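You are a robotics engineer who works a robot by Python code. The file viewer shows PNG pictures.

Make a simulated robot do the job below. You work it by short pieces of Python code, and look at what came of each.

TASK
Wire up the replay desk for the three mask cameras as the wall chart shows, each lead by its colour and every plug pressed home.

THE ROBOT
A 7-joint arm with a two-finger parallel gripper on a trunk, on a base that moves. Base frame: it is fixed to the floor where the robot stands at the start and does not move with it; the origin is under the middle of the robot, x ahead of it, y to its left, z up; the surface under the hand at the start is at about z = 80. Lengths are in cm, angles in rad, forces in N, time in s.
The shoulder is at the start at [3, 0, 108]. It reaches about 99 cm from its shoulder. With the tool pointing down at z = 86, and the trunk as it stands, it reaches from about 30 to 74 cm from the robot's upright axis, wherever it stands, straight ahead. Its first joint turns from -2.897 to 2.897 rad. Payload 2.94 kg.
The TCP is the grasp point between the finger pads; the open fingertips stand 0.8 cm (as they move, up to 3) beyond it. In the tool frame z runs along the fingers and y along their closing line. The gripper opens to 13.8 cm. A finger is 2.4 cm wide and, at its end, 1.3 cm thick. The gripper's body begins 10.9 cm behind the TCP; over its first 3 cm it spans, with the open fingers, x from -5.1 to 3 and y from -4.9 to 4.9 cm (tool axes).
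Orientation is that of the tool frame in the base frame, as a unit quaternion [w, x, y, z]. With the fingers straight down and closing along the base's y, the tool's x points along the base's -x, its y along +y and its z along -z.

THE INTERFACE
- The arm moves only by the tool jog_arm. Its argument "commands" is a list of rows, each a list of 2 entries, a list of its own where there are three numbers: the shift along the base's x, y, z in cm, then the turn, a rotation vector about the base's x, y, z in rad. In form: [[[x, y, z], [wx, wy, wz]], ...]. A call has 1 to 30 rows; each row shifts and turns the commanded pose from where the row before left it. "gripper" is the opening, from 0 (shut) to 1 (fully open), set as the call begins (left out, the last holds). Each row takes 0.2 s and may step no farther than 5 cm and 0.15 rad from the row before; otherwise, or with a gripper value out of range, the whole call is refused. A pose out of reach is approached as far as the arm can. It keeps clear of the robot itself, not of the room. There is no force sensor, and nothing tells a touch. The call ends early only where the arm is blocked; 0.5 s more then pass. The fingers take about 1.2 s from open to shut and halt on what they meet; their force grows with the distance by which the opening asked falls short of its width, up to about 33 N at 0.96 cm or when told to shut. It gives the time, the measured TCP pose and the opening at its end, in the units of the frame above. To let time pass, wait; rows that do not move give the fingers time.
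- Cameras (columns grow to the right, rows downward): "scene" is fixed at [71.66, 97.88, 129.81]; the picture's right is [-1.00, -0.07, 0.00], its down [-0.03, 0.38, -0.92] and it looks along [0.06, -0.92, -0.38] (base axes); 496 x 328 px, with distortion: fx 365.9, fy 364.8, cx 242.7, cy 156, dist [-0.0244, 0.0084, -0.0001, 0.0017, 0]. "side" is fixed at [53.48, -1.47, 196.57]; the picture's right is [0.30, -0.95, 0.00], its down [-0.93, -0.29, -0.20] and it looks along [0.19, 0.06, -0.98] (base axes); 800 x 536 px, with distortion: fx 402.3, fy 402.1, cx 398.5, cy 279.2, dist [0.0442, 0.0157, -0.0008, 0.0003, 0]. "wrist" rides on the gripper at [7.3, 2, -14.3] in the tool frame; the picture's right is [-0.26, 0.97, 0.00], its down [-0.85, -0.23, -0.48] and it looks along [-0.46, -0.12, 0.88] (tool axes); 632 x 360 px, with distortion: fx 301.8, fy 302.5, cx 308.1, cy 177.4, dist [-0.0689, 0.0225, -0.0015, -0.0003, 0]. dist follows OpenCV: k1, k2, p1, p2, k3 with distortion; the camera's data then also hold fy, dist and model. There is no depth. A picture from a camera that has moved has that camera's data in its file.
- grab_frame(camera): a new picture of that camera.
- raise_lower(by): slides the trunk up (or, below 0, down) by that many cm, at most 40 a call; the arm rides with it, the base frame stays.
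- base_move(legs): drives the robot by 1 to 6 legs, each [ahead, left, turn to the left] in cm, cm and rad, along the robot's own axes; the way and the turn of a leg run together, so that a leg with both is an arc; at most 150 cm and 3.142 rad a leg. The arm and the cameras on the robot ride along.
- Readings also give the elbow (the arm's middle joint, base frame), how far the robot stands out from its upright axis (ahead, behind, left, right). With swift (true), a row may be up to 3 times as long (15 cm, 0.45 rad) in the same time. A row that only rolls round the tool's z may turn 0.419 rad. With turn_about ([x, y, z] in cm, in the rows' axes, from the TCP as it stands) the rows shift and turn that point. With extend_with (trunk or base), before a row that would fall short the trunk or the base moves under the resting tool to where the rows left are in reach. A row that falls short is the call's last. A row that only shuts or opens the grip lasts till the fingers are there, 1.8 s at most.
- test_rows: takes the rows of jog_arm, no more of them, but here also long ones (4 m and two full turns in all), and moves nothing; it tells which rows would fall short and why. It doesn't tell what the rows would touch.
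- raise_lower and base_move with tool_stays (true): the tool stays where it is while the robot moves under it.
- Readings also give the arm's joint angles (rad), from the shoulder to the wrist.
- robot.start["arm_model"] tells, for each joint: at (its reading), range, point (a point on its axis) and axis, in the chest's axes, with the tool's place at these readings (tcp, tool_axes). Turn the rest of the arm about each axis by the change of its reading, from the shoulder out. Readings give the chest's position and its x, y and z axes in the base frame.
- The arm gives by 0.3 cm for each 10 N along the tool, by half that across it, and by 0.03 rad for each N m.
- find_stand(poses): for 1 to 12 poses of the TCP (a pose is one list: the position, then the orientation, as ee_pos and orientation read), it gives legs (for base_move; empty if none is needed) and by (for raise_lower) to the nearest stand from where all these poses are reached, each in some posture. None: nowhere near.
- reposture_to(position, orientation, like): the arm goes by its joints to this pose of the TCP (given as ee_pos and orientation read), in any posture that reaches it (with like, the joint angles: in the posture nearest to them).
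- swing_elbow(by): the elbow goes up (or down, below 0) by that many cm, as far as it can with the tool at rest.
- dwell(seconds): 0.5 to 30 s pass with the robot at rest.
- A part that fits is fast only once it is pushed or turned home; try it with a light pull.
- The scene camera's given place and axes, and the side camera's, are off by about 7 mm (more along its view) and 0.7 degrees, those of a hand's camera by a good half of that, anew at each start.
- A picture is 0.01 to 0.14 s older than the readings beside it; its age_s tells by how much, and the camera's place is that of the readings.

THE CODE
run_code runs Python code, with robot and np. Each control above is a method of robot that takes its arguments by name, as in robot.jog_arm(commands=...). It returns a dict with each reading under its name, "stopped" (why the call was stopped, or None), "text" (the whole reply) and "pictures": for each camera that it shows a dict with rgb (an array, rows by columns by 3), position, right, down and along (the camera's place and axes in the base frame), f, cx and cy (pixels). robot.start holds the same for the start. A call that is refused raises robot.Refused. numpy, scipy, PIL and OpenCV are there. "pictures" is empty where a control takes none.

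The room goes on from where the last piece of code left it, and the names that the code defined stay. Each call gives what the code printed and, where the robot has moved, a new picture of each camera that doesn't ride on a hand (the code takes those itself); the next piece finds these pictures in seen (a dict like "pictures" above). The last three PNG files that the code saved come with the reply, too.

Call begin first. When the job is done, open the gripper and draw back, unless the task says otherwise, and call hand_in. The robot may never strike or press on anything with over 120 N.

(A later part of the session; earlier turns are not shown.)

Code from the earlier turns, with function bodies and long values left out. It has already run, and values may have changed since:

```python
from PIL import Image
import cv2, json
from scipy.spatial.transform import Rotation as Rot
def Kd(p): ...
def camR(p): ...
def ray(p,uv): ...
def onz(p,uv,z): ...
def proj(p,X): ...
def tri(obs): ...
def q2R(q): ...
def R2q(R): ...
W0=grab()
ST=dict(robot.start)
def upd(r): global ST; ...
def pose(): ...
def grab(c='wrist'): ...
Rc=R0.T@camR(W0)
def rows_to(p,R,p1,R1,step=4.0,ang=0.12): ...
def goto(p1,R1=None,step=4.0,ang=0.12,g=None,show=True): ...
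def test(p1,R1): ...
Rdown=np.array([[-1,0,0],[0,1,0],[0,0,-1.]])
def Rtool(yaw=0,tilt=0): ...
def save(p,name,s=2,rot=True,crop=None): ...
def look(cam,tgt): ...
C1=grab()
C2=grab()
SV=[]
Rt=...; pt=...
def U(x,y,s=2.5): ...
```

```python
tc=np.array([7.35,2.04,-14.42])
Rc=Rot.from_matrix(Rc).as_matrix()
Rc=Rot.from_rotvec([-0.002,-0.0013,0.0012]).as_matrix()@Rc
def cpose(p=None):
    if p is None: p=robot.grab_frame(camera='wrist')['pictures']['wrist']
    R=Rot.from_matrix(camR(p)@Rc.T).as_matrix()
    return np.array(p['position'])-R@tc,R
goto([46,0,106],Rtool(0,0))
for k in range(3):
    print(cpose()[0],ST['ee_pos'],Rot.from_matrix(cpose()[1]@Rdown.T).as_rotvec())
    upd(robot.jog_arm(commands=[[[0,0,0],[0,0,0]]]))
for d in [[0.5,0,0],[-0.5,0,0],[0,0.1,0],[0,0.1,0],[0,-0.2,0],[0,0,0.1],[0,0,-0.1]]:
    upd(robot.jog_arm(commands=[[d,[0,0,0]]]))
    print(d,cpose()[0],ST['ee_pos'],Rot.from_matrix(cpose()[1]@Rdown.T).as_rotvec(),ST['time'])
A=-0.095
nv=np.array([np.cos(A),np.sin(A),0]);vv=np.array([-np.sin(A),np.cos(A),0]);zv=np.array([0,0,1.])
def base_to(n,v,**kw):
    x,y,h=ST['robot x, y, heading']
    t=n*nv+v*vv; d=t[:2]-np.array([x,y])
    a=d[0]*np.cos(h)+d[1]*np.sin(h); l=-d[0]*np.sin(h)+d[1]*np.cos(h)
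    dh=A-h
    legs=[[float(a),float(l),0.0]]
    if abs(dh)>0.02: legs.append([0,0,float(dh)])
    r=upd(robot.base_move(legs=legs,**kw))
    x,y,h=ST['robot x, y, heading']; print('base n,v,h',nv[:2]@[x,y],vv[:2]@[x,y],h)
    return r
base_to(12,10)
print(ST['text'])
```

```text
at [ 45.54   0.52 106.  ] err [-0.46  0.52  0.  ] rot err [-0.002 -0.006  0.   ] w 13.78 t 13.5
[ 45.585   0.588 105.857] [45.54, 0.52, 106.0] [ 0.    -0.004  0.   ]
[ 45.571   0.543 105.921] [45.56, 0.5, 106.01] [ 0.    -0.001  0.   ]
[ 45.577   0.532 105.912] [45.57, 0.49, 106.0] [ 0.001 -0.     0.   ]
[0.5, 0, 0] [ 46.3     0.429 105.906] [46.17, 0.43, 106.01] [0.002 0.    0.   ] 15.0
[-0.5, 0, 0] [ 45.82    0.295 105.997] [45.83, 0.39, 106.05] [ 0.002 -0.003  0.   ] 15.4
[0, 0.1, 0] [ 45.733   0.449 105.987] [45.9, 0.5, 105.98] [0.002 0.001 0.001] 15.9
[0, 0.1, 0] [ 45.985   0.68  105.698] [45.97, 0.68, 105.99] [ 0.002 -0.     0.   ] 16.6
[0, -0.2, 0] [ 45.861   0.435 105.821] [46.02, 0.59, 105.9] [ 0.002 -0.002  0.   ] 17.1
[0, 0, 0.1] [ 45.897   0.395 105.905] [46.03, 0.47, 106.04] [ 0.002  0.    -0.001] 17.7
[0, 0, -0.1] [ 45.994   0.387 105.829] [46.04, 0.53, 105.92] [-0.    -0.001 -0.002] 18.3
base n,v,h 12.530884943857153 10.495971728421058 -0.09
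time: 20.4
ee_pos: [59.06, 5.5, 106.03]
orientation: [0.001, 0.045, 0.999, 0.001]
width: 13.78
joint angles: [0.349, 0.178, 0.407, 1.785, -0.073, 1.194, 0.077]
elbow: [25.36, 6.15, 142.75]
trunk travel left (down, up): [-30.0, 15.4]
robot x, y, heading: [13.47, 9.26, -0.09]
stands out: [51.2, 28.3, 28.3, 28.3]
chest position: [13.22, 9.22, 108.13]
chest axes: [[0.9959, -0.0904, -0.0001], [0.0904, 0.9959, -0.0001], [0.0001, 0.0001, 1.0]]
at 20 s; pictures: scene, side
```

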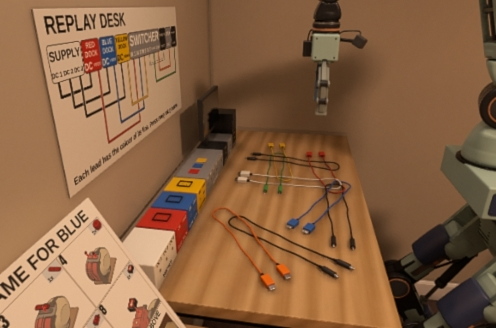

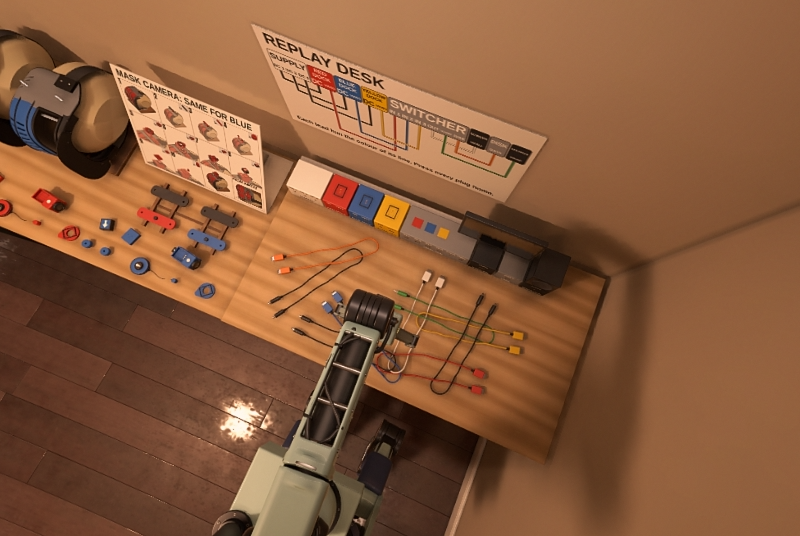

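```python
base_to(16,10.5)
def D(n,v,z): return n*nv+v*vv+z*zv
def toD(X): 
    X=np.array(X); return np.stack([X@nv,X@vv,X@zv],-1)
CMD=list(pose())
def goto(p1,R1=None,step=4.0,ang=0.12,g=None,show=True,settle=1):
    global CMD
    p,R=CMD
    if R1 is None: R1=R
    rows=rows_to(p,R,p1,R1,step,ang)+[[[0,0,0],[0,0,0]]]*settle
    ok=True
    for i in range(0,len(rows),30):
        kw={} if g is None else dict(gripper=float(g))
        r=upd(robot.jog_arm(commands=rows[i:i+30],**kw))
        if r.get('stopped') or 'short' in r['text']: ok=False;print(r['text'][:400]);break
    p,R=pose()
    CMD=[np.array(p1,float),R1] if ok else [p,R]
    if show: print('at',toD(p),'err',toD(p-np.array(p1)),'rot',Rot.from_matrix(R@R1.T).as_rotvec(),'w',ST['width'],'t',ST['time'])
    return ok
def RT(yaw=0,tilt=0,roll=0): return Rtool(A+yaw,tilt)@Rot.from_euler('z',roll).as_matrix()
CAL=[]
for (n,v,z,yaw,tilt,roll) in [(78,14,96,0,0.7,0),(78,14,98,0,0.7,0.8),(78,14,98,0,0.7,1.6),(78,14,98,0,0.7,0.0),(78,14,98,0,0.7,-0.8),(78,14,98,0,0.7,-1.6),(78,14,96,0,0.4,0),(81,14,92,0,0.1,0)]:
    print(test(D(n,v,z),RT(yaw,tilt,roll)))
    goto(D(n,v,z),RT(yaw,tilt,roll),settle=3)
    p=grab();CAL.append(p)
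def sheet(ps,name,cols=2,s=1):
    h,w=ps[0]['rgb'].shape[:2];rows=(len(ps)+cols-1)//cols
    im=Image.new('RGB',(int(w*s)*cols,int(h*s)*rows))
    for i,p in enumerate(ps): im.paste(Image.fromarray(p['rgb']).rotate(180).resize((int(w*s),int(h*s)),Image.LANCZOS),((i%cols)*int(w*s),(i//cols)*int(h*s)))
    im.save(name+'.png')
sheet(CAL,'cal')
```

```text
base n,v,h 15.633991189310786 10.399890359640947 -0.085
every row is in reach
at [77.77 14.03 96.24] err [-0.23  0.03  0.24] rot [-0.003 -0.001 -0.002] w 13.78 t 23.4
every row is in reach
at [78.067 13.868 98.04 ] err [ 0.067 -0.132  0.04 ] rot [ 0.     0.002 -0.001] w 13.78 t 25.5
every row is in reach
at [78.064 13.898 98.07 ] err [ 0.064 -0.102  0.07 ] rot [ 0.005  0.003 -0.004] w 13.78 t 27.6
every row is in reach
at [78.088 14.061 98.12 ] err [0.088 0.061 0.12 ] rot [0.003 0.003 0.   ] w 13.78 t 31.1
every row is in reach
at [77.987 14.071 98.02 ] err [-0.013  0.071  0.02 ] rot [ 0.003 -0.     0.   ] w 13.78 t 33.2
every row is in reach
at [78.047 13.866 97.91 ] err [ 0.047 -0.134 -0.09 ] rot [0.001 0.001 0.003] w 13.78 t 35.3
every row is in reach
at [77.962 13.908 96.02 ] err [-0.038 -0.092  0.02 ] rot [-0.001 -0.003  0.001] w 13.78 t 38.8
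every row is in reach
at [81.218 14.007 92.08 ] err [0.218 0.007 0.08 ] rot [-0.005  0.    -0.001] w 13.78 t 40.1
at 40 s; pictures: scene, side, cal.png
```

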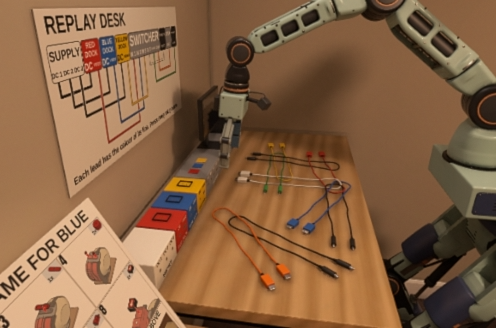

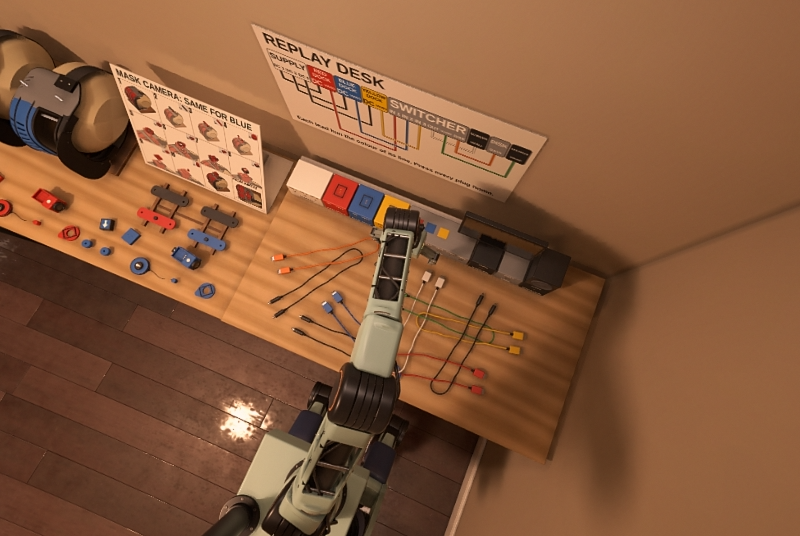

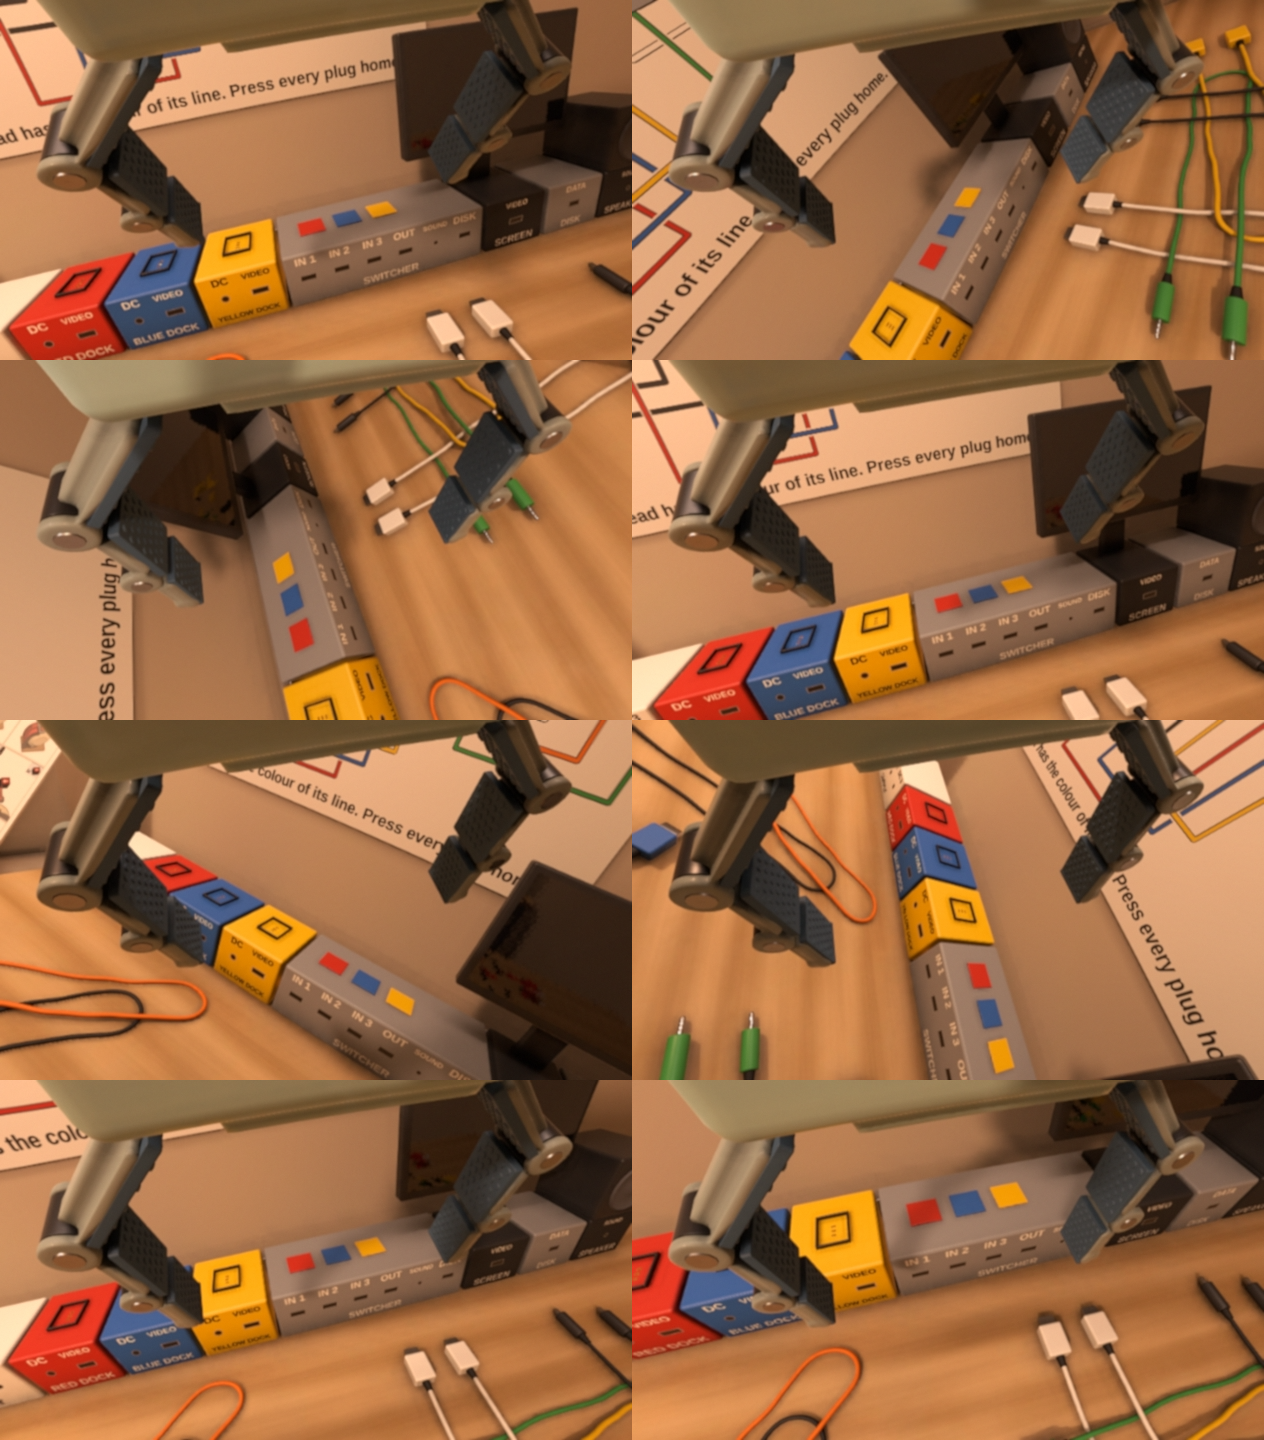

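```python
def grab(c='wrist'):
    p=robot.grab_frame(camera=c)['pictures'][c]
    p['ee'],p['R']=pose();p['width']=ST['width'];p['cmd']=[CMD[0].copy(),CMD[1].copy()];p['q']=ST['joint angles']
    return p
TOP=[]
for (n,v,z,yaw,tilt,roll) in [(78,8,96,1.2,0,0),(76,6,97,2.2,0,0),(76,6,97,0,0,0),(78,6,96,-1.2,0,0),(76,6,97,-2.2,0,0),(72,-10,94,-0.3,0,0),(60,-8,92,0,-0.2,0),(56,10,90,0,-0.2,0)]:
    t=test(D(n,v,z),RT(yaw,tilt,roll));print(t)
    if 'every' not in t: continue
    goto(D(n,v,z),RT(yaw,tilt,roll),settle=3)
    p=grab();TOP.append(p)
sheet(TOP,'cal')
```

```text
every row is in reach
at [78.153  8.11  96.09 ] err [0.153 0.11  0.09 ] rot [ 0.006 -0.006 -0.002] w 13.78 t 43.0
every row is in reach
at [76.043  5.9   97.19 ] err [ 0.043 -0.1    0.19 ] rot [ 0.002 -0.004 -0.002] w 13.78 t 45.5
every row is in reach
at [76.052  5.911 96.97 ] err [ 0.052 -0.089 -0.03 ] rot [-0.006 -0.004  0.003] w 13.78 t 50.0
every row is in reach
at [78.102  6.116 95.97 ] err [ 0.102  0.116 -0.03 ] rot [-0.003 -0.    -0.002] w 13.78 t 52.7
every row is in reach
at [76.101  5.925 97.05 ] err [ 0.101 -0.075  0.05 ] rot [-0.001  0.006 -0.002] w 13.78 t 55.2
every row is in reach
at [72.071 -9.868 93.78 ] err [ 0.071  0.132 -0.22 ] rot [-0.    -0.002 -0.006] w 13.78 t 59.1
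every row is in reach
at [60.303 -8.026 91.95 ] err [ 0.303 -0.026 -0.05 ] rot [-0.004 -0.005 -0.001] w 13.78 t 60.6
every row is in reach
at [56.251  9.941 90.06 ] err [ 0.251 -0.059  0.06 ] rot [-0.006 -0.005 -0.003] w 13.78 t 62.3
at 62 s; pictures: scene, side, cal.png
```

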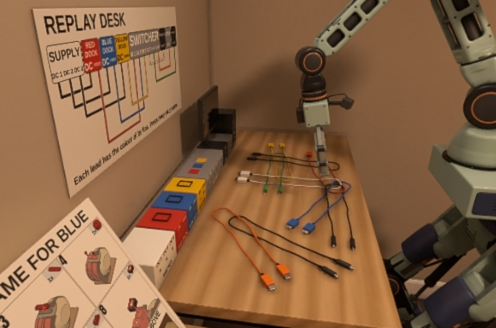

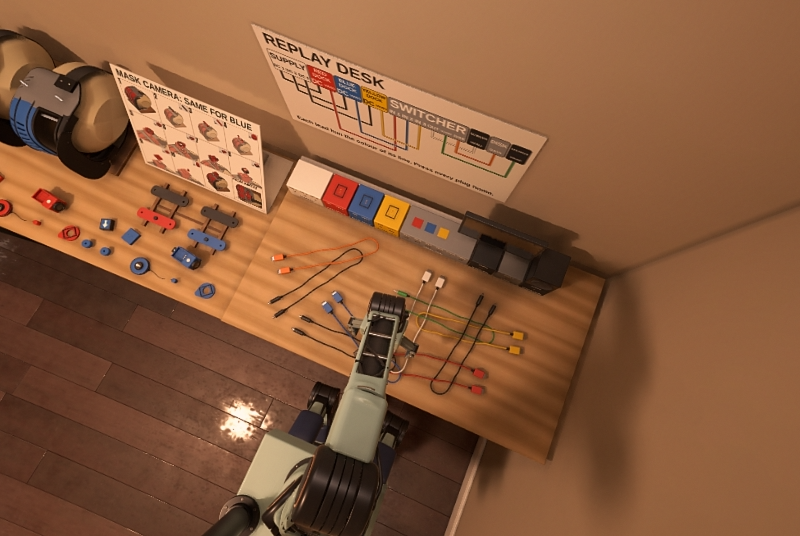

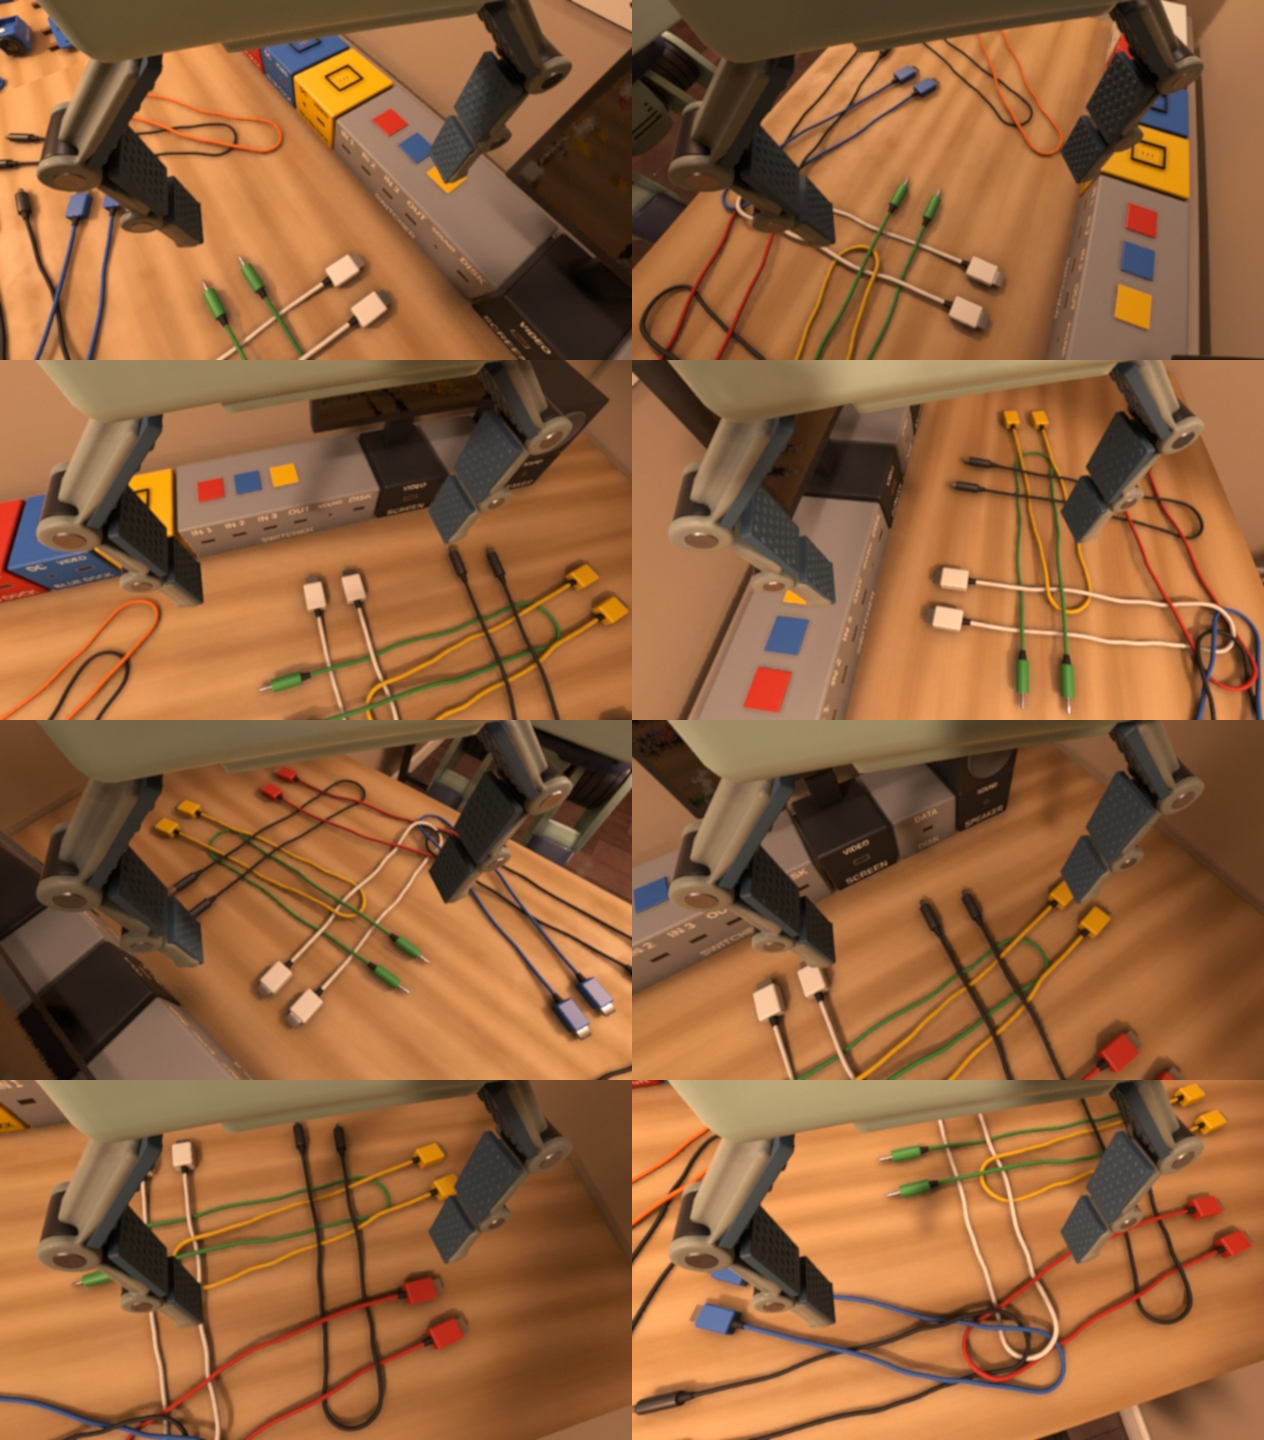

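```python
def zoom(p,box,name,s=5):
    im=Image.fromarray(p['rgb']).rotate(180).crop(box)
    im=im.resize((int(im.width*s),int(im.height*s)),Image.BICUBIC); im.save(name+'.png')
zoom(TOP[7],(280,30,500,330),'a',4)
zoom(TOP[6],(130,30,480,360),'b',3.5)
zoom(TOP[3],(290,40,632,360),'c',3.5)
```

```text
at 62 s; pictures: a.png, b.png, c.png
```

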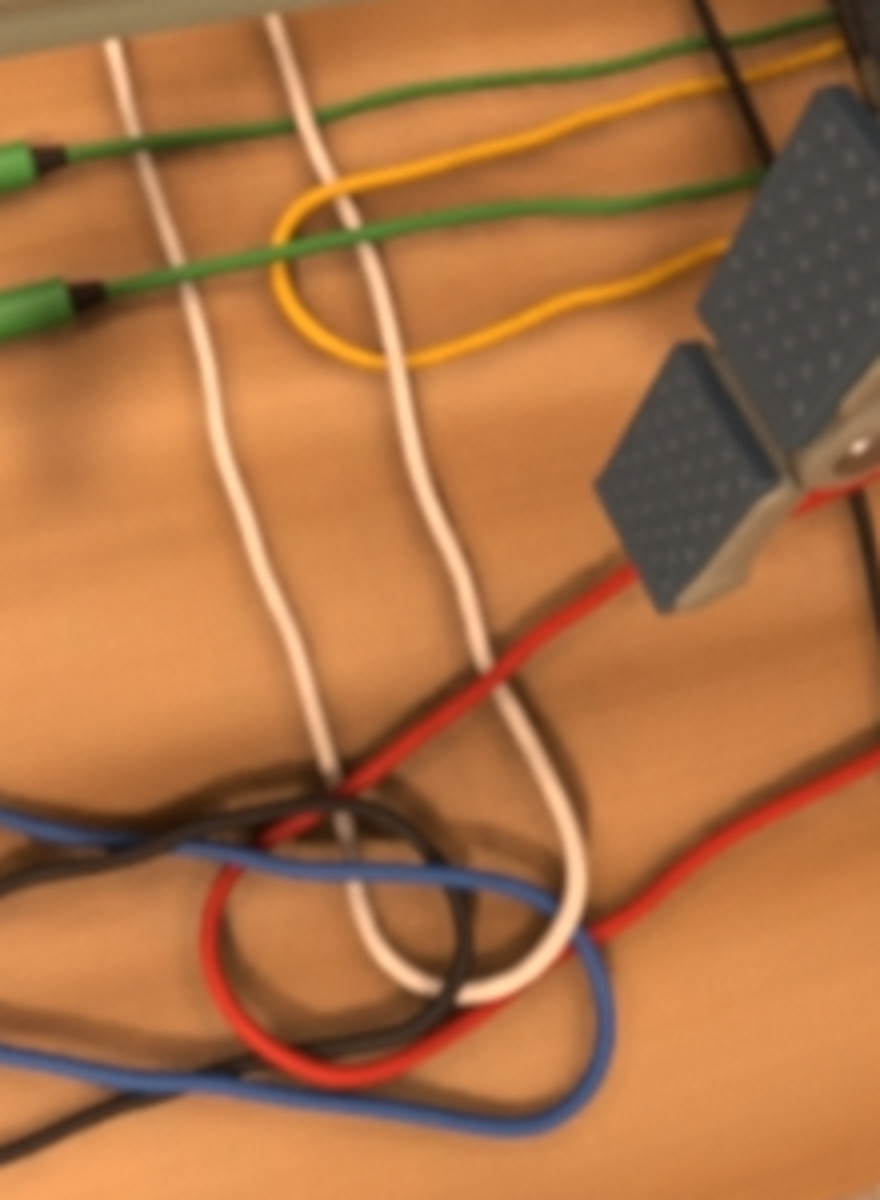

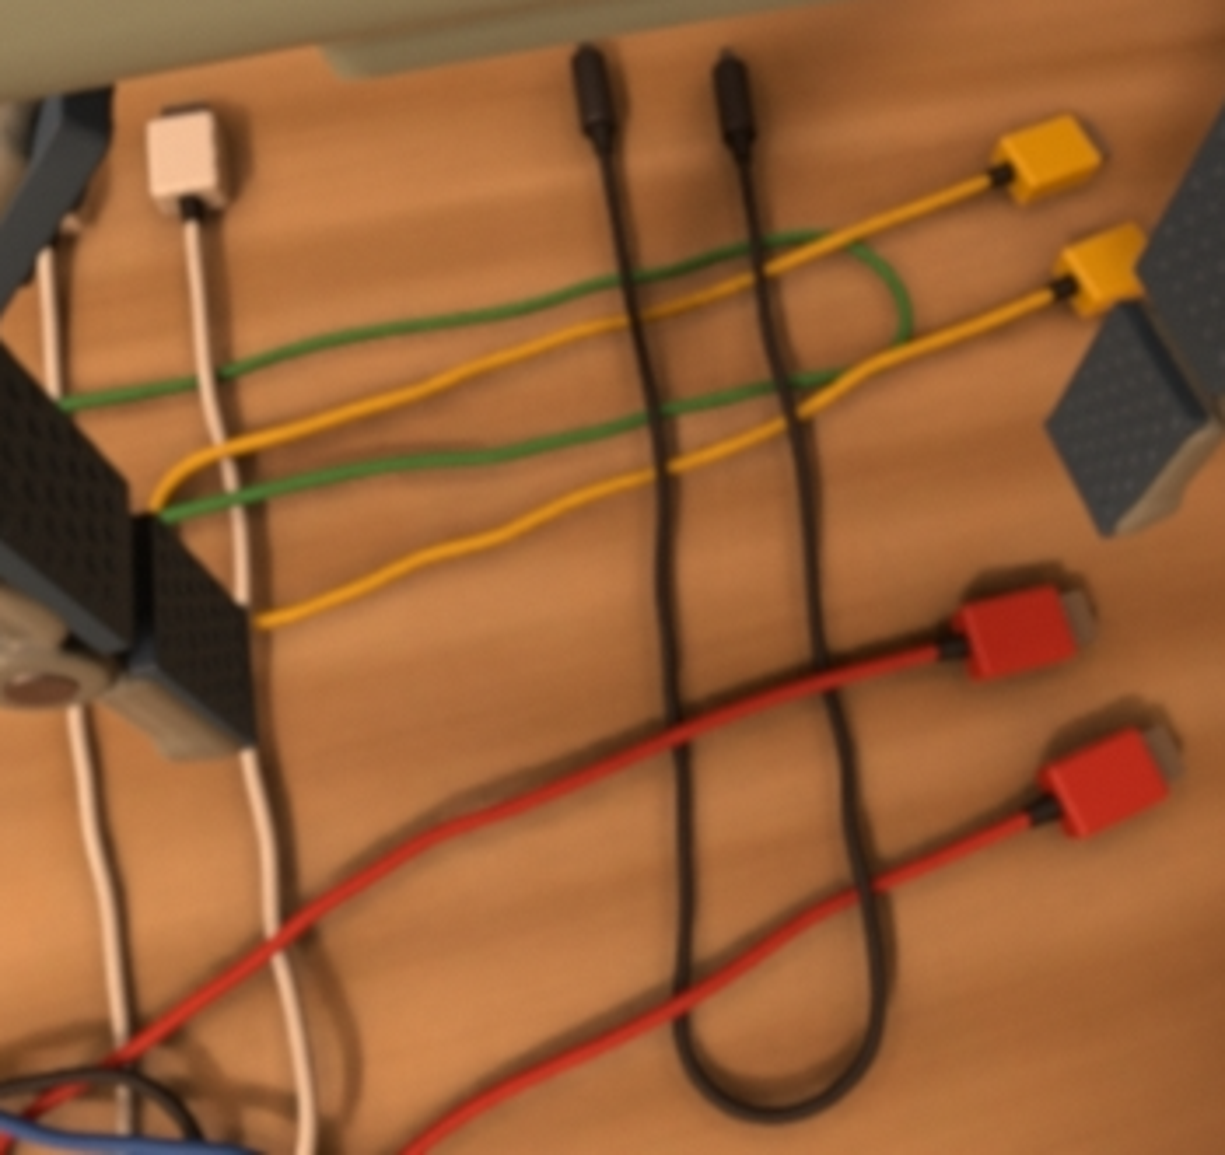

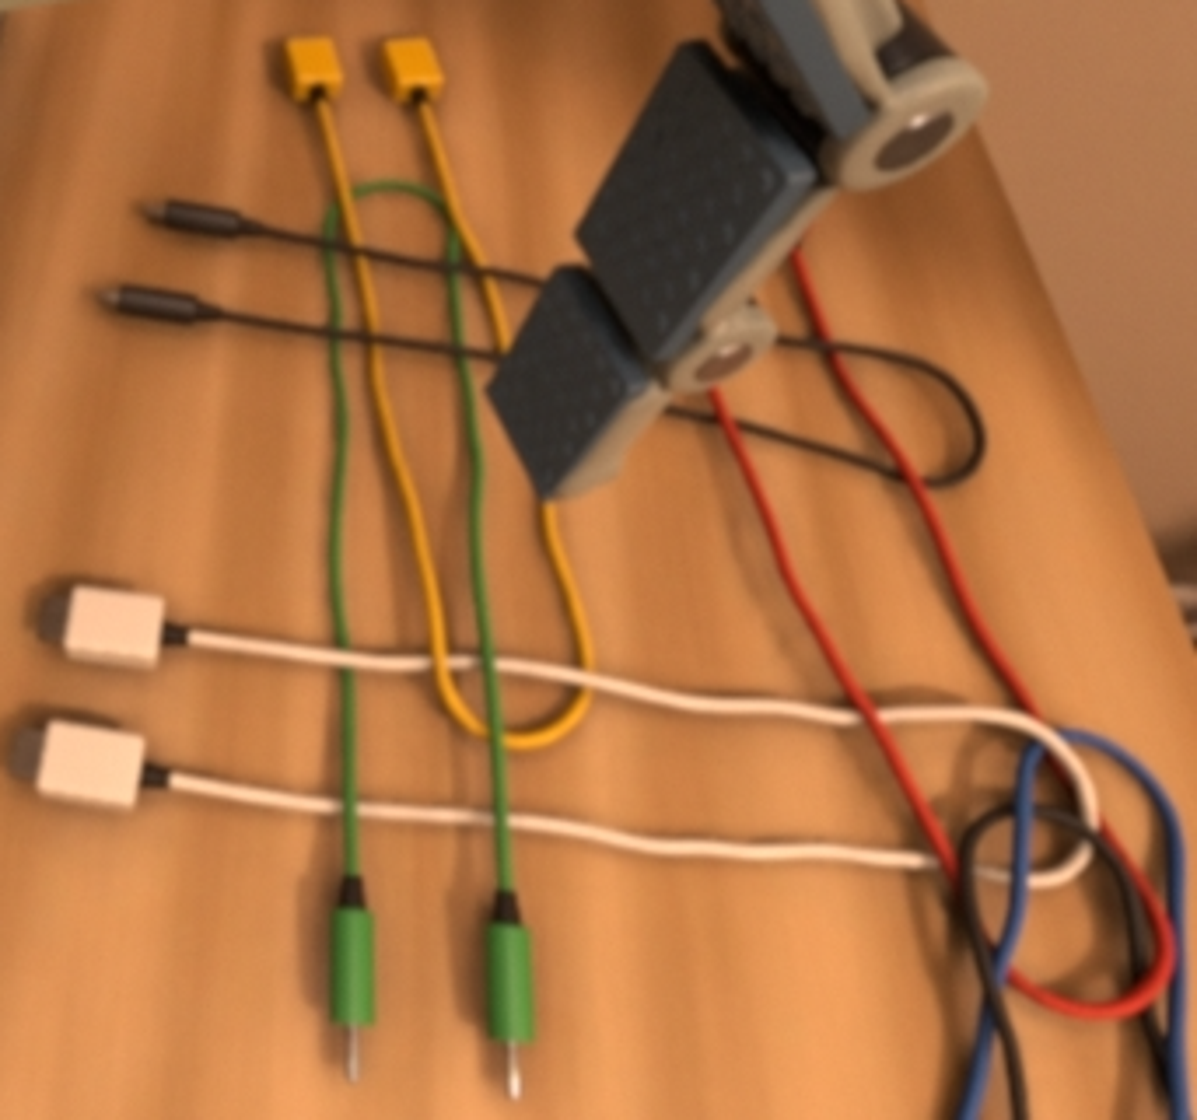

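```python
from scipy import ndimage as ndi
from scipy.optimize import least_squares
from PIL import ImageDraw
def projf(p,X):
    c=(X-np.asarray(p['position']))@camR(p)
    z=np.maximum(c[...,2],1e-3);x=c[...,0]/z;y=c[...,1]/z
    k1,k2,p1,p2,k3=p['dist'];r2=np.minimum(x*x+y*y,4);f=1+k1*r2+k2*r2*r2
    xd=x*f+2*p1*x*y+p2*(r2+2*x*x);yd=y*f+p1*(r2+2*y*y)+2*p2*x*y
    return np.stack([p['f']*xd+p['cx'],p['fy']*yd+p['cy']],-1)
def ortho(p,o,ex,ey,w,h,res,img=None):
    # centre o, ex = picture right, ey = picture down
    nx=int(round(w/res))|1;ny=int(round(h/res))|1
    a=(np.arange(nx)-nx//2)*res;b=(np.arange(ny)-ny//2)*res
    X=np.asarray(o)+a[None,:,None]*np.asarray(ex)+b[:,None,None]*np.asarray(ey)
    uv=projf(p,X).astype(np.float32)
    return cv2.remap(p['rgb'] if img is None else img,uv[...,0],uv[...,1],cv2.INTER_CUBIC,borderValue=0)
SOCK=dict(DC1=52.1,DC2=48.7,DC3=45.3,rDC=40.5,rV=37.1,bDC=32.3,bV=28.9,yDC=24.1,yV=20.7,IN1=15.8,IN2=12.4,IN3=9.0,OUT=5.6,SND=2.2,DSK=-1.2,SCR=-8.0,DAT=-15.7,SPK=-23.4)
ims=[]
for p in SV+[CAL[0],CAL[6]]:
    im=ortho(p,D(87.04,14,83),-vv,-zv,88,8,0.05)
    im=Image.fromarray(im);d=ImageDraw.Draw(im)
    for k,v in SOCK.items():
        x=im.width//2+(14-v)/0.05;y=im.height//2
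        d.line([x,y-22,x,y-14],fill=(0,255,0));d.line([x,y+14,x,y+22],fill=(0,255,0));d.line([x-30,y,x-24,y],fill=(0,255,0))
    ims.append(np.array(im))
Image.fromarray(np.vstack(ims)).save('a.png')
im=ortho(CAL[7],D(91,12,85.7),-vv,-nv,24,12,0.02);Image.fromarray(im).save('b.png')
```

```text
at 62 s; pictures: a.png, b.png
```

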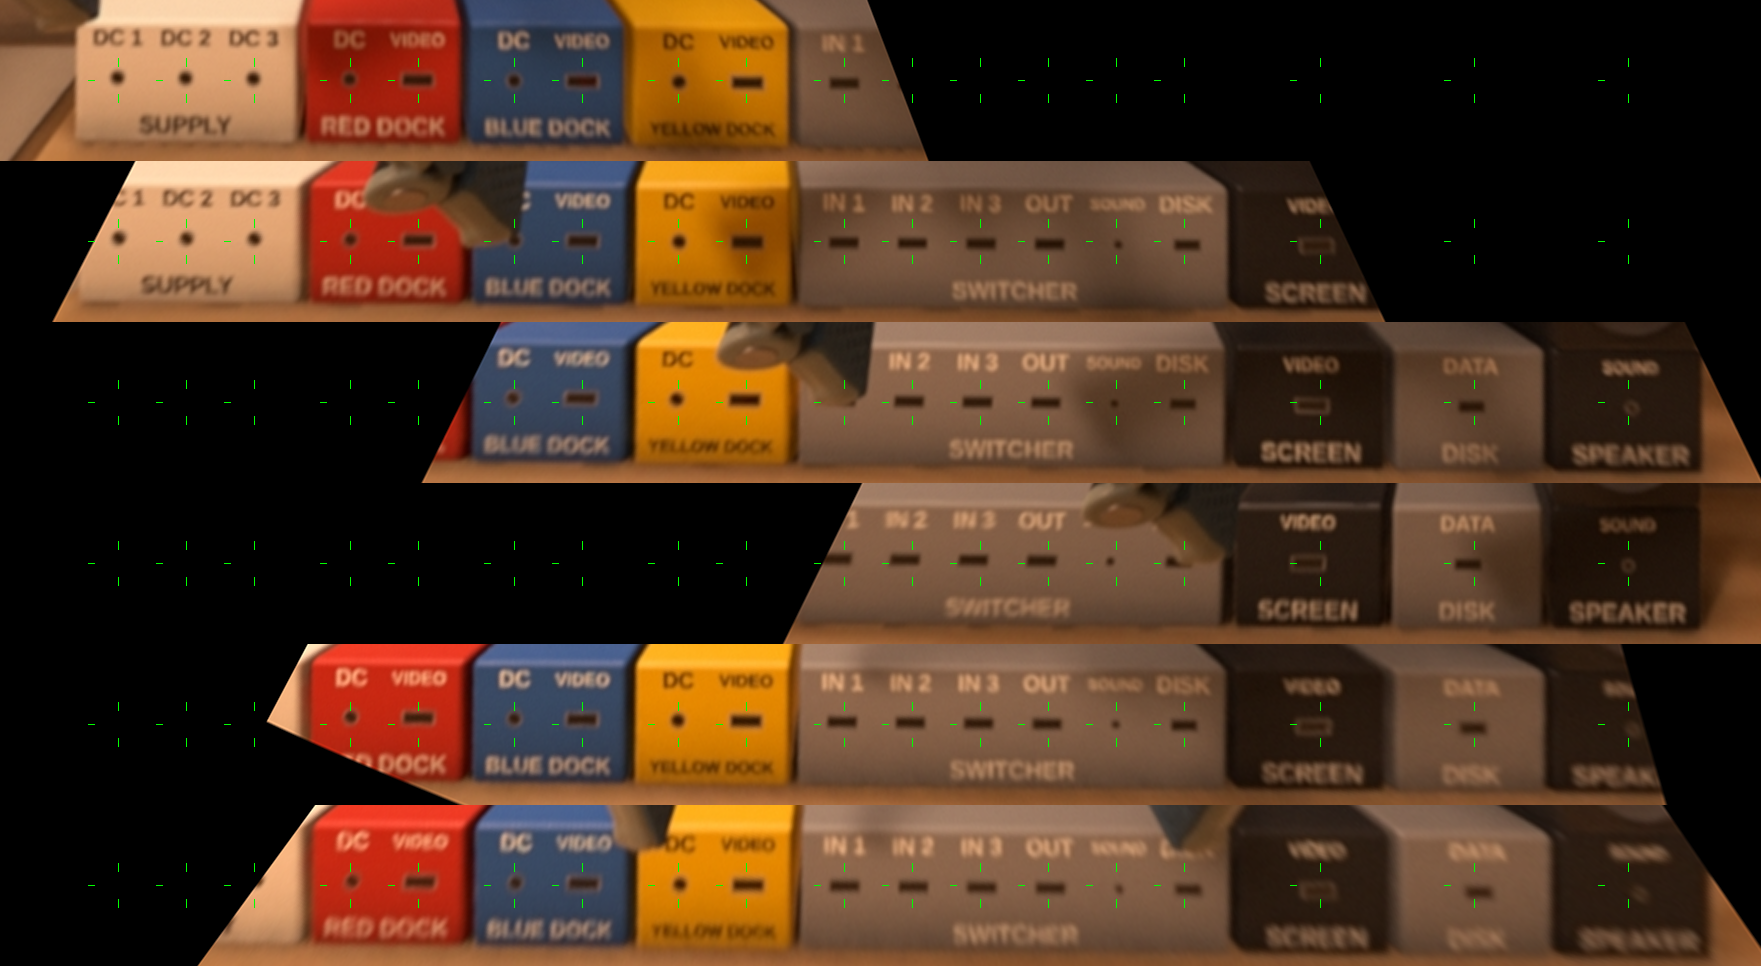

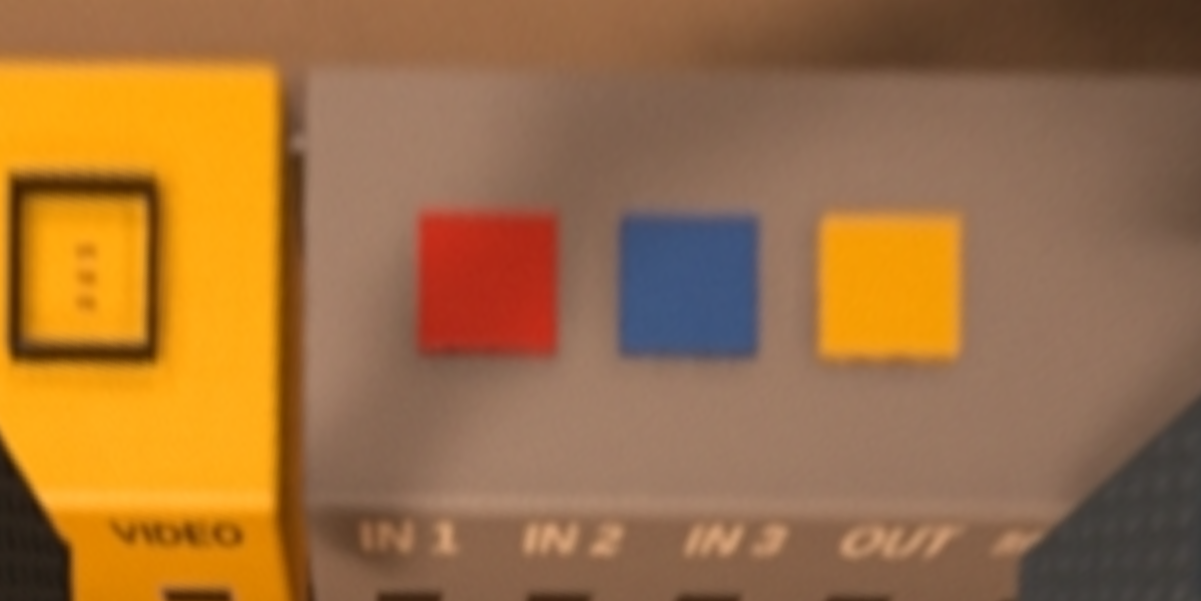

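```python
RES=0.04
def gray(im): return im.astype(np.float32)@np.array([0.4,0.45,0.15],np.float32)
def synth(kind):
    w,h={'V':(2.4,1.5),'U':(2.2,1.5),'D':(1.6,1.5),'A':(1.3,1.3),'Vf':(2.6,1.6),'Af':(1.5,1.5),'Q':(3.8,3.8)}[kind]
    nx=int(round(w/RES))|1;ny=int(round(h/RES))|1
    x=(np.arange(nx)-nx//2)[None]*RES;y=(np.arange(ny)-ny//2)[:,None]*RES
    rect=lambda a,b:((abs(x)<=a/2)&(abs(y)<=b/2))*1.
    circ=lambda d:(x*x+y*y<=d*d/4)*1.
    t={'V':-rect(1.45,.5),'U':-rect(1.25,.5),'D':-circ(.6),'A':-circ(.38),'Vf':rect(1.75,.8)-1.2*rect(1.45,.5),'Af':circ(.7)-1.2*circ(.38),'Q':rect(2.8,2.8)}[kind]
    return ndi.gaussian_filter(t,0.1/RES).astype(np.float32)
KIND=dict(DC1='D',DC2='D',DC3='D',rDC='D',rV='V',bDC='D',bV='V',yDC='D',yV='V',IN1='V',IN2='V',IN3='V',OUT='V',SND='A',DSK='U',SCR='Vf',DAT='U',SPK='Af')
SOCK.update(SCR=-7.6,DAT=-15.6,SPK=-23.5)
LM={}
for k,v in SOCK.items(): LM[k]=dict(X=D(87.04,v,83),ex=-vv,ey=-zv,T=synth(KIND[k]),f=gray)
for k,v,f in [('qr',14.25,lambda im:im[...,0].astype(np.float32)/(im.sum(-1)+1.).astype(np.float32)),('qb',10.2,lambda im:im[...,2].astype(np.float32)/(im.sum(-1)+1.).astype(np.float32)),('qy',6.2,lambda im:-im[...,2].astype(np.float32)/(im.sum(-1)+1.).astype(np.float32))]:
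    LM[k]=dict(X=D(91.35,v,85.7),ex=-vv,ey=-nv,T=synth('Q'),f=f)
def match(p,L,srch=0.8,thr=0.8):
    T=L['T'];w=T.shape[1]*RES+2*srch;h=T.shape[0]*RES+2*srch
    cs=np.array([L['X']+a*(w/2-srch*0.7)*L['ex']+b*(h/2-srch*0.7)*L['ey'] for a in(-1,1) for b in(-1,1)])
    uv=projf(p,cs)
    if uv.min()<1 or uv[:,0].max()>630 or uv[:,1].max()>358: return None
    d=np.asarray(p['position'])-L['X'];d/=np.linalg.norm(d)
    if d@np.cross(L['ey'],L['ex'])<0.22 or (L['X']-p['position'])@p['along']<5: return None
    I=L['f'](ortho(p,L['X'],L['ex'],L['ey'],w,h,RES)).astype(np.float32)
    m=cv2.matchTemplate(I,T,cv2.TM_CCOEFF_NORMED)
    iy,ix=np.unravel_index(m.argmax(),m.shape)
    if m[iy,ix]<thr or iy in(0,m.shape[0]-1) or ix in(0,m.shape[1]-1): return None
    sx=0.5*(m[iy,ix-1]-m[iy,ix+1])/(m[iy,ix-1]-2*m[iy,ix]+m[iy,ix+1]);sy=0.5*(m[iy-1,ix]-m[iy+1,ix])/(m[iy-1,ix]-2*m[iy,ix]+m[iy+1,ix])
    dx=(ix+sx-(m.shape[1]-1)/2)*RES;dy=(iy+sy-(m.shape[0]-1)/2)*RES
    return projf(p,L['X']+dx*L['ex']+dy*L['ey']),m[iy,ix],(dx,dy)
VIEWS=SV+CAL+TOP[:6]
def observe(views,srch=0.9,thr=0.8):
    OB=[]
    for i,p in enumerate(views):
        for k,L in LM.items():
            m=match(p,L,srch,thr)
            if m is not None: OB.append((i,k,m[0]))
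    return OB
OB=observe(VIEWS)
print([sum(o[0]==i for o in OB) for i in range(len(VIEWS))],{k:sum(o[1]==k for o in OB) for k in LM})
def setcam(p,pos,R):
    q=dict(p);q['position']=np.array(pos);q['right'],q['down'],q['along']=R[:,0],R[:,1],R[:,2];return q
def BA(views,OB):
    keys=[k for k in LM if sum(o[1]==k for o in OB)>=2];OB=[o for o in OB if o[1] in keys]
    nV=len(views)
    Rn=[Rot.from_matrix(camR(p)).as_matrix() for p in views]
    def unpack(x):
        dt,dr=x[:3],x[3:6];Xs=x[6:6+3*len(keys)].reshape(-1,3);e=x[6+3*len(keys):].reshape(-1,6)
        cams=[setcam(p,p['position']+Rn[i]@dt+e[i,:3],Rot.from_rotvec(e[i,3:]).as_matrix()@Rn[i]@Rot.from_rotvec(dr).as_matrix()) for i,p in enumerate(views)]
        return dt,dr,Xs,e,cams
    iv=np.array([o[0] for o in OB]);ik=np.array([keys.index(o[1]) for o in OB]);uv=np.array([o[2] for o in OB])
    def f(x):
        dt,dr,Xs,e,cams=unpack(x);r=np.zeros((len(OB),2))
        for i in range(nV): r[iv==i]=projf(cams[i],Xs[ik[iv==i]])-uv[iv==i]
        return np.r_[r.ravel()/0.2,(e[:,:3]/0.09).ravel(),(e[:,3:]/0.0015).ravel(),dt/0.4,dr/0.008]
    x0=np.r_[np.zeros(6),np.concatenate([LM[k]['X'] for k in keys]),np.zeros(6*nV)]
    s=least_squares(f,x0,loss='soft_l1',f_scale=1.5,x_scale='jac')
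    cov=np.linalg.inv(s.jac.T@s.jac)
    r=f(s.x)[:2*len(OB)].reshape(-1,2)*0.2
    return keys,unpack(s.x),r,np.sqrt(np.diag(cov)),OB
keys,(dt,dr,Xs,e,cams),r,sd,OB2=BA(VIEWS,OB)
print('dt',dt,sd[:3],'dr',dr*1000,sd[3:6]*1000,'rms',r.std(0),np.median(abs(r)))
print(e[:,:3].std(0),e[:,3:].std(0)*1000)
for k,X in zip(keys,Xs): print(k,toD(X))
print([(o[0],o[1],np.round(q,1)) for o,q in zip(OB2,r) if abs(q).max()>0.7])
```

```text
[8, 16, 12, 7, 14, 11, 11, 12, 9, 11, 15, 9, 6, 3, 10, 1, 0, 5] {'DC1': 1, 'DC2': 2, 'DC3': 3, 'rDC': 5, 'rV': 6, 'bDC': 0, 'bV': 2, 'yDC': 9, 'yV': 12, 'IN1': 12, 'IN2': 13, 'IN3': 13, 'OUT': 12, 'SND': 9, 'DSK': 8, 'SCR': 2, 'DAT': 8, 'SPK': 5, 'qr': 13, 'qb': 14, 'qy': 11}
dt [ 0.091  0.033 -0.363] [0.048 0.064 0.085] dr [-4.763 -0.968 -5.027] [1.375 1.234 1.663] rms [0.082 0.057] 0.031065993875913023
[0.05  0.051 0.05 ] [0.589 0.375 0.638]
DC2 [86.797 48.672 83.399]
DC3 [86.789 45.277 83.4  ]
rDC [86.766 40.467 83.413]
rV [86.76  37.076 83.406]
bV [86.771 28.902 83.382]
yDC [86.73  24.072 83.399]
yV [86.714 20.663 83.401]
IN1 [86.685 15.868 83.42 ]
IN2 [86.681 12.467 83.409]
IN3 [86.676  9.065 83.401]
OUT [86.641  5.675 83.424]
SND [86.647  2.271 83.402]
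DSK [86.606 -1.114 83.438]
SCR [86.57  -7.549 83.451]
DAT [ 86.624 -15.444  83.376]
SPK [ 86.623 -23.372  83.358]
qr [91.137 14.355 86.308]
qb [91.114 10.366 86.319]
qy [91.113  6.356 86.301]
[]
at 62 s; pictures: none, as the robot has not moved
```

```python
for k,X in zip(keys,Xs): LM[k]['X']=X
ks=[k for k in keys if k in SOCK and k not in('SCR','bV')]
Pd=np.array([toD(LM[k]['X']) for k in ks]);sl=np.polyfit(Pd[:,1],Pd[:,0],1);print(sl)
A=A-sl[0]
nv=np.array([np.cos(A),np.sin(A),0]);vv=np.array([-np.sin(A),np.cos(A),0])
NF=np.mean([LM[k]['X']@nv for k in ks]);ZS=np.mean([LM[k]['X'][2] for k in ks])
off=dict(DC1=0,DC2=-3.4,DC3=-6.8,rDC=-11.6,rV=-15,bDC=-19.8,bV=-23.2,yDC=-28,yV=-31.4,IN1=-36.2,IN2=-39.6,IN3=-43,OUT=-46.4,SND=-49.8,DSK=-53.2,SCR=-59.6,DAT=-67.5,SPK=-75.4)
v0=np.median([LM[k]['X']@vv-off[k] for k in ks]);print(A,NF,ZS,v0)
print({k:np.round(toD(LM[k]['X'])-[NF,v0+off[k],ZS],2).tolist() for k in keys if k in SOCK})
SOCK={k:v0+off[k] for k in off}
def besttemplate(X,ex,ey,w,h,cams):
    # average of the views that agree
    L=[]
    for p in cams:
        cs=np.array([X+a*w/2*ex+b*h/2*ey for a in(-1,1) for b in(-1,1)]);uv=projf(p,cs)
        d=np.asarray(p['position'])-X;r=np.linalg.norm(d);c=d@np.cross(ey,ex)/r
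        if uv.min()<1 or uv[:,0].max()>630 or uv[:,1].max()>358 or c<0.4: continue
        g=gray(ortho(p,X,ex,ey,w,h,RES));g=(g-g.mean())/(g.std()+1e-6);L.append((c/r,g))
    L.sort(key=lambda t:-t[0])
    C=np.array([[np.mean(a[1]*b[1]) for a in L] for b in L]);i=np.argmax((C>0.85).sum(1)*10+np.array([l[0] for l in L]))
    sel=[l[1] for l,c in zip(L,C[i]) if c>0.8][:4]
    return np.mean(sel,0).astype(np.float32)
for k,v in SOCK.items():
    LM[k]['X']=D(NF,v,ZS);LM[k]['ex']=-vv
    if k in('bDC','bV','SCR'): LM[k]['T']=besttemplate(LM[k]['X'],-vv,-zv,*( (1.6,1.5) if k=='bDC' else (2.6,1.6)),cams)
    X=D(NF,v,ZS+1.9);LM['t'+k]=dict(X=X,ex=-vv,ey=-zv,T=besttemplate(X,-vv,-zv,2.8,1.2,cams),f=gray)
for k,v in dict(sup=SOCK['DC2'],red=SOCK['rDC']-1.7,blue=SOCK['bDC']-1.7,yel=SOCK['yDC']-1.7,sw=SOCK['IN3']-1.7,scr=SOCK['SCR'],dat=SOCK['DAT'],spk=SOCK['SPK']).items():
    X=D(NF,v,ZS-2.25);LM['n'+k]=dict(X=X,ex=-vv,ey=-zv,T=besttemplate(X,-vv,-zv,4,1.2,cams),f=gray)
OBr=observe(cams,0.3,0.8)
keys,(dt,dr,Xs,e,cams),r,sd,OB2=BA(VIEWS,OBr)
print('dt',dt,sd[:3],'dr',dr*1000,sd[3:6]*1000,'rms',r.std(0),np.median(abs(r)))
for k,X in zip(keys,Xs): print(k,toD(X-LM[k]['X']),sum(o[1]==k for o in OB2),end=' | ')
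allv=CAL+TOP+SV+[C1,C2]
tcn=np.mean([p['R'].T@(p['position']-p['ee']) for p in allv],0);Rcn=Rot.from_matrix([p['R'].T@camR(p) for p in allv]).mean().as_matrix()
print(tcn,np.std([p['R'].T@(p['position']-p['ee']) for p in allv],0),Rcn)
TC=tcn+Rcn@dt;RC=Rcn@Rot.from_rotvec(dr).as_matrix();print(TC)
goto(D(72,22,90),RT())
FG=[]
for g in [0.4,0.25,0.15,0.08,0.0]:
    goto(CMD[0],g=g,settle=5);FG.append(grab())
ims=[Image.fromarray(p['rgb']).rotate(180).crop((200,110,440,290)).resize((720,540),Image.BICUBIC) for p in FG]
im=Image.new('RGB',(1440,1620))
for i,a in enumerate(ims): im.paste(a,((i%2)*720,(i//2)*540))
im.save('a.png')
```

```text
[ 0.003 86.651]
-0.09780925687905911 86.65084587726106 83.40335966193638 52.31315700018462
{'DC2': [0.01, 0.0, -0.0], 'DC3': [0.01, 0.01, -0.0], 'rDC': [0.0, -0.0, 0.01], 'rV': [0.0, 0.01, 0.0], 'bV': [0.04, 0.03, -0.02], 'yDC': [0.01, 0.0, -0.0], 'yV': [0.0, -0.01, -0.0], 'IN1': [-0.01, -0.0, 0.02], 'IN2': [-0.0, -0.0, 0.01], 'IN3': [-0.0, -0.01, -0.0], 'OUT': [-0.03, 0.01, 0.02], 'SND': [-0.01, 0.0, -0.0], 'DSK': [-0.04, 0.02, 0.03], 'SCR': [-0.06, -0.02, 0.05], 'DAT': [0.02, -0.01, -0.03], 'SPK': [0.04, -0.04, -0.04]}
dt [ 0.077  0.022 -0.37 ] [0.04  0.057 0.082] dr [-5.308 -0.849 -4.567] [0.878 0.977 1.307] rms [0.085 0.085] 0.03671702368194474
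DC2 [0.028 0.021 0.008] 2 | DC3 [0.028 0.022 0.006] 3 | rDC [0.018 0.006 0.016] 5 | rV [0.017 0.013 0.014] 6 | bDC [ 0.017  0.005 -0.003] 7 | bV [ 0.025  0.005 -0.003] 8 | yDC [ 0.02  -0.002 -0.001] 9 | yV [ 0.013 -0.012  0.001] 12 | IN1 [-0.003 -0.01   0.018] 12 | IN2 [ 0.007 -0.015 -0.002] 16 | IN3 [ 0.006 -0.018 -0.006] 16 | OUT [-0.009 -0.015  0.006] 15 | SND [-0.    -0.019 -0.011] 10 | DSK [-0.007 -0.028  0.   ] 10 | SCR [-0.004 -0.009  0.009] 9 | DAT [ 0.001 -0.025 -0.022] 9 | SPK [ 0.019 -0.049 -0.042] 5 | qr [ 0.01  -0.011  0.003] 14 | qb [ 0.003 -0.011  0.008] 15 | qy [ 0.001 -0.013  0.006] 11 | tDC2 [ 0.067  0.057 -0.022] 2 | tDC3 [ 0.047  0.033 -0.012] 3 | trDC [ 0.049  0.036 -0.018] 6 | trV [ 0.031  0.02  -0.007] 5 | tbDC [ 0.054  0.021 -0.028] 8 | tbV [ 0.053  0.008 -0.026] 10 | tyDC [ 0.05  -0.003 -0.028] 8 | tyV [ 0.044 -0.002 -0.015] 11 | tIN1 [ 0.055 -0.006 -0.036] 12 | tIN2 [ 0.047 -0.014 -0.024] 15 | tIN3 [ 0.045 -0.017 -0.022] 16 | tOUT [ 0.041 -0.03  -0.033] 14 | tSND [ 0.037 -0.047 -0.03 ] 10 | tDSK [ 0.04  -0.036 -0.028] 9 | tSCR [ 0.022 -0.018 -0.021] 12 | tDAT [ 0.027 -0.042 -0.027] 8 | tSPK [ 0.042 -0.07  -0.052] 6 | nsup [ 0.063  0.054 -0.028] 2 | nred [ 0.062  0.034 -0.034] 5 | nblue [ 0.052  0.012 -0.032] 8 | nyel [ 0.046  0.006 -0.036] 9 | nsw [ 0.033 -0.016 -0.034] 15 | nscr [ 0.033 -0.024 -0.025] 9 | ndat [ 0.019 -0.044 -0.023] 8 | nspk [ 0.04  -0.058 -0.054] 5 | [  7.354   1.999 -14.391] [0.128 0.125 0.09 ] [[-0.262 -0.849 -0.459]
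 [ 0.965 -0.23  -0.124]
 [-0.    -0.476  0.88 ]]
[  7.485   2.115 -14.727]
at [72.368 21.992 89.98 ] err [ 0.368 -0.008 -0.02 ] rot [-0.004  0.002 -0.   ] w 13.78 t 63.9
at [72.336 22.009 89.99 ] err [ 0.336  0.009 -0.01 ] rot [-0.004  0.002 -0.   ] w 5.52 t 66.0
at [72.336 22.009 89.99 ] err [ 0.336  0.009 -0.01 ] rot [-0.004  0.002 -0.   ] w 3.39 t 67.6
at [72.336 22.009 89.99 ] err [ 0.336  0.009 -0.01 ] rot [-0.004  0.002 -0.   ] w 2.1 t 69.2
at [72.336 22.009 89.99 ] err [ 0.336  0.009 -0.01 ] rot [-0.004  0.002 -0.   ] w 1.11 t 70.8
at [72.336 22.009 89.99 ] err [ 0.336  0.009 -0.01 ] rot [-0.004  0.002 -0.   ] w 0.0 t 72.6
at 73 s; pictures: scene, side, a.png
```

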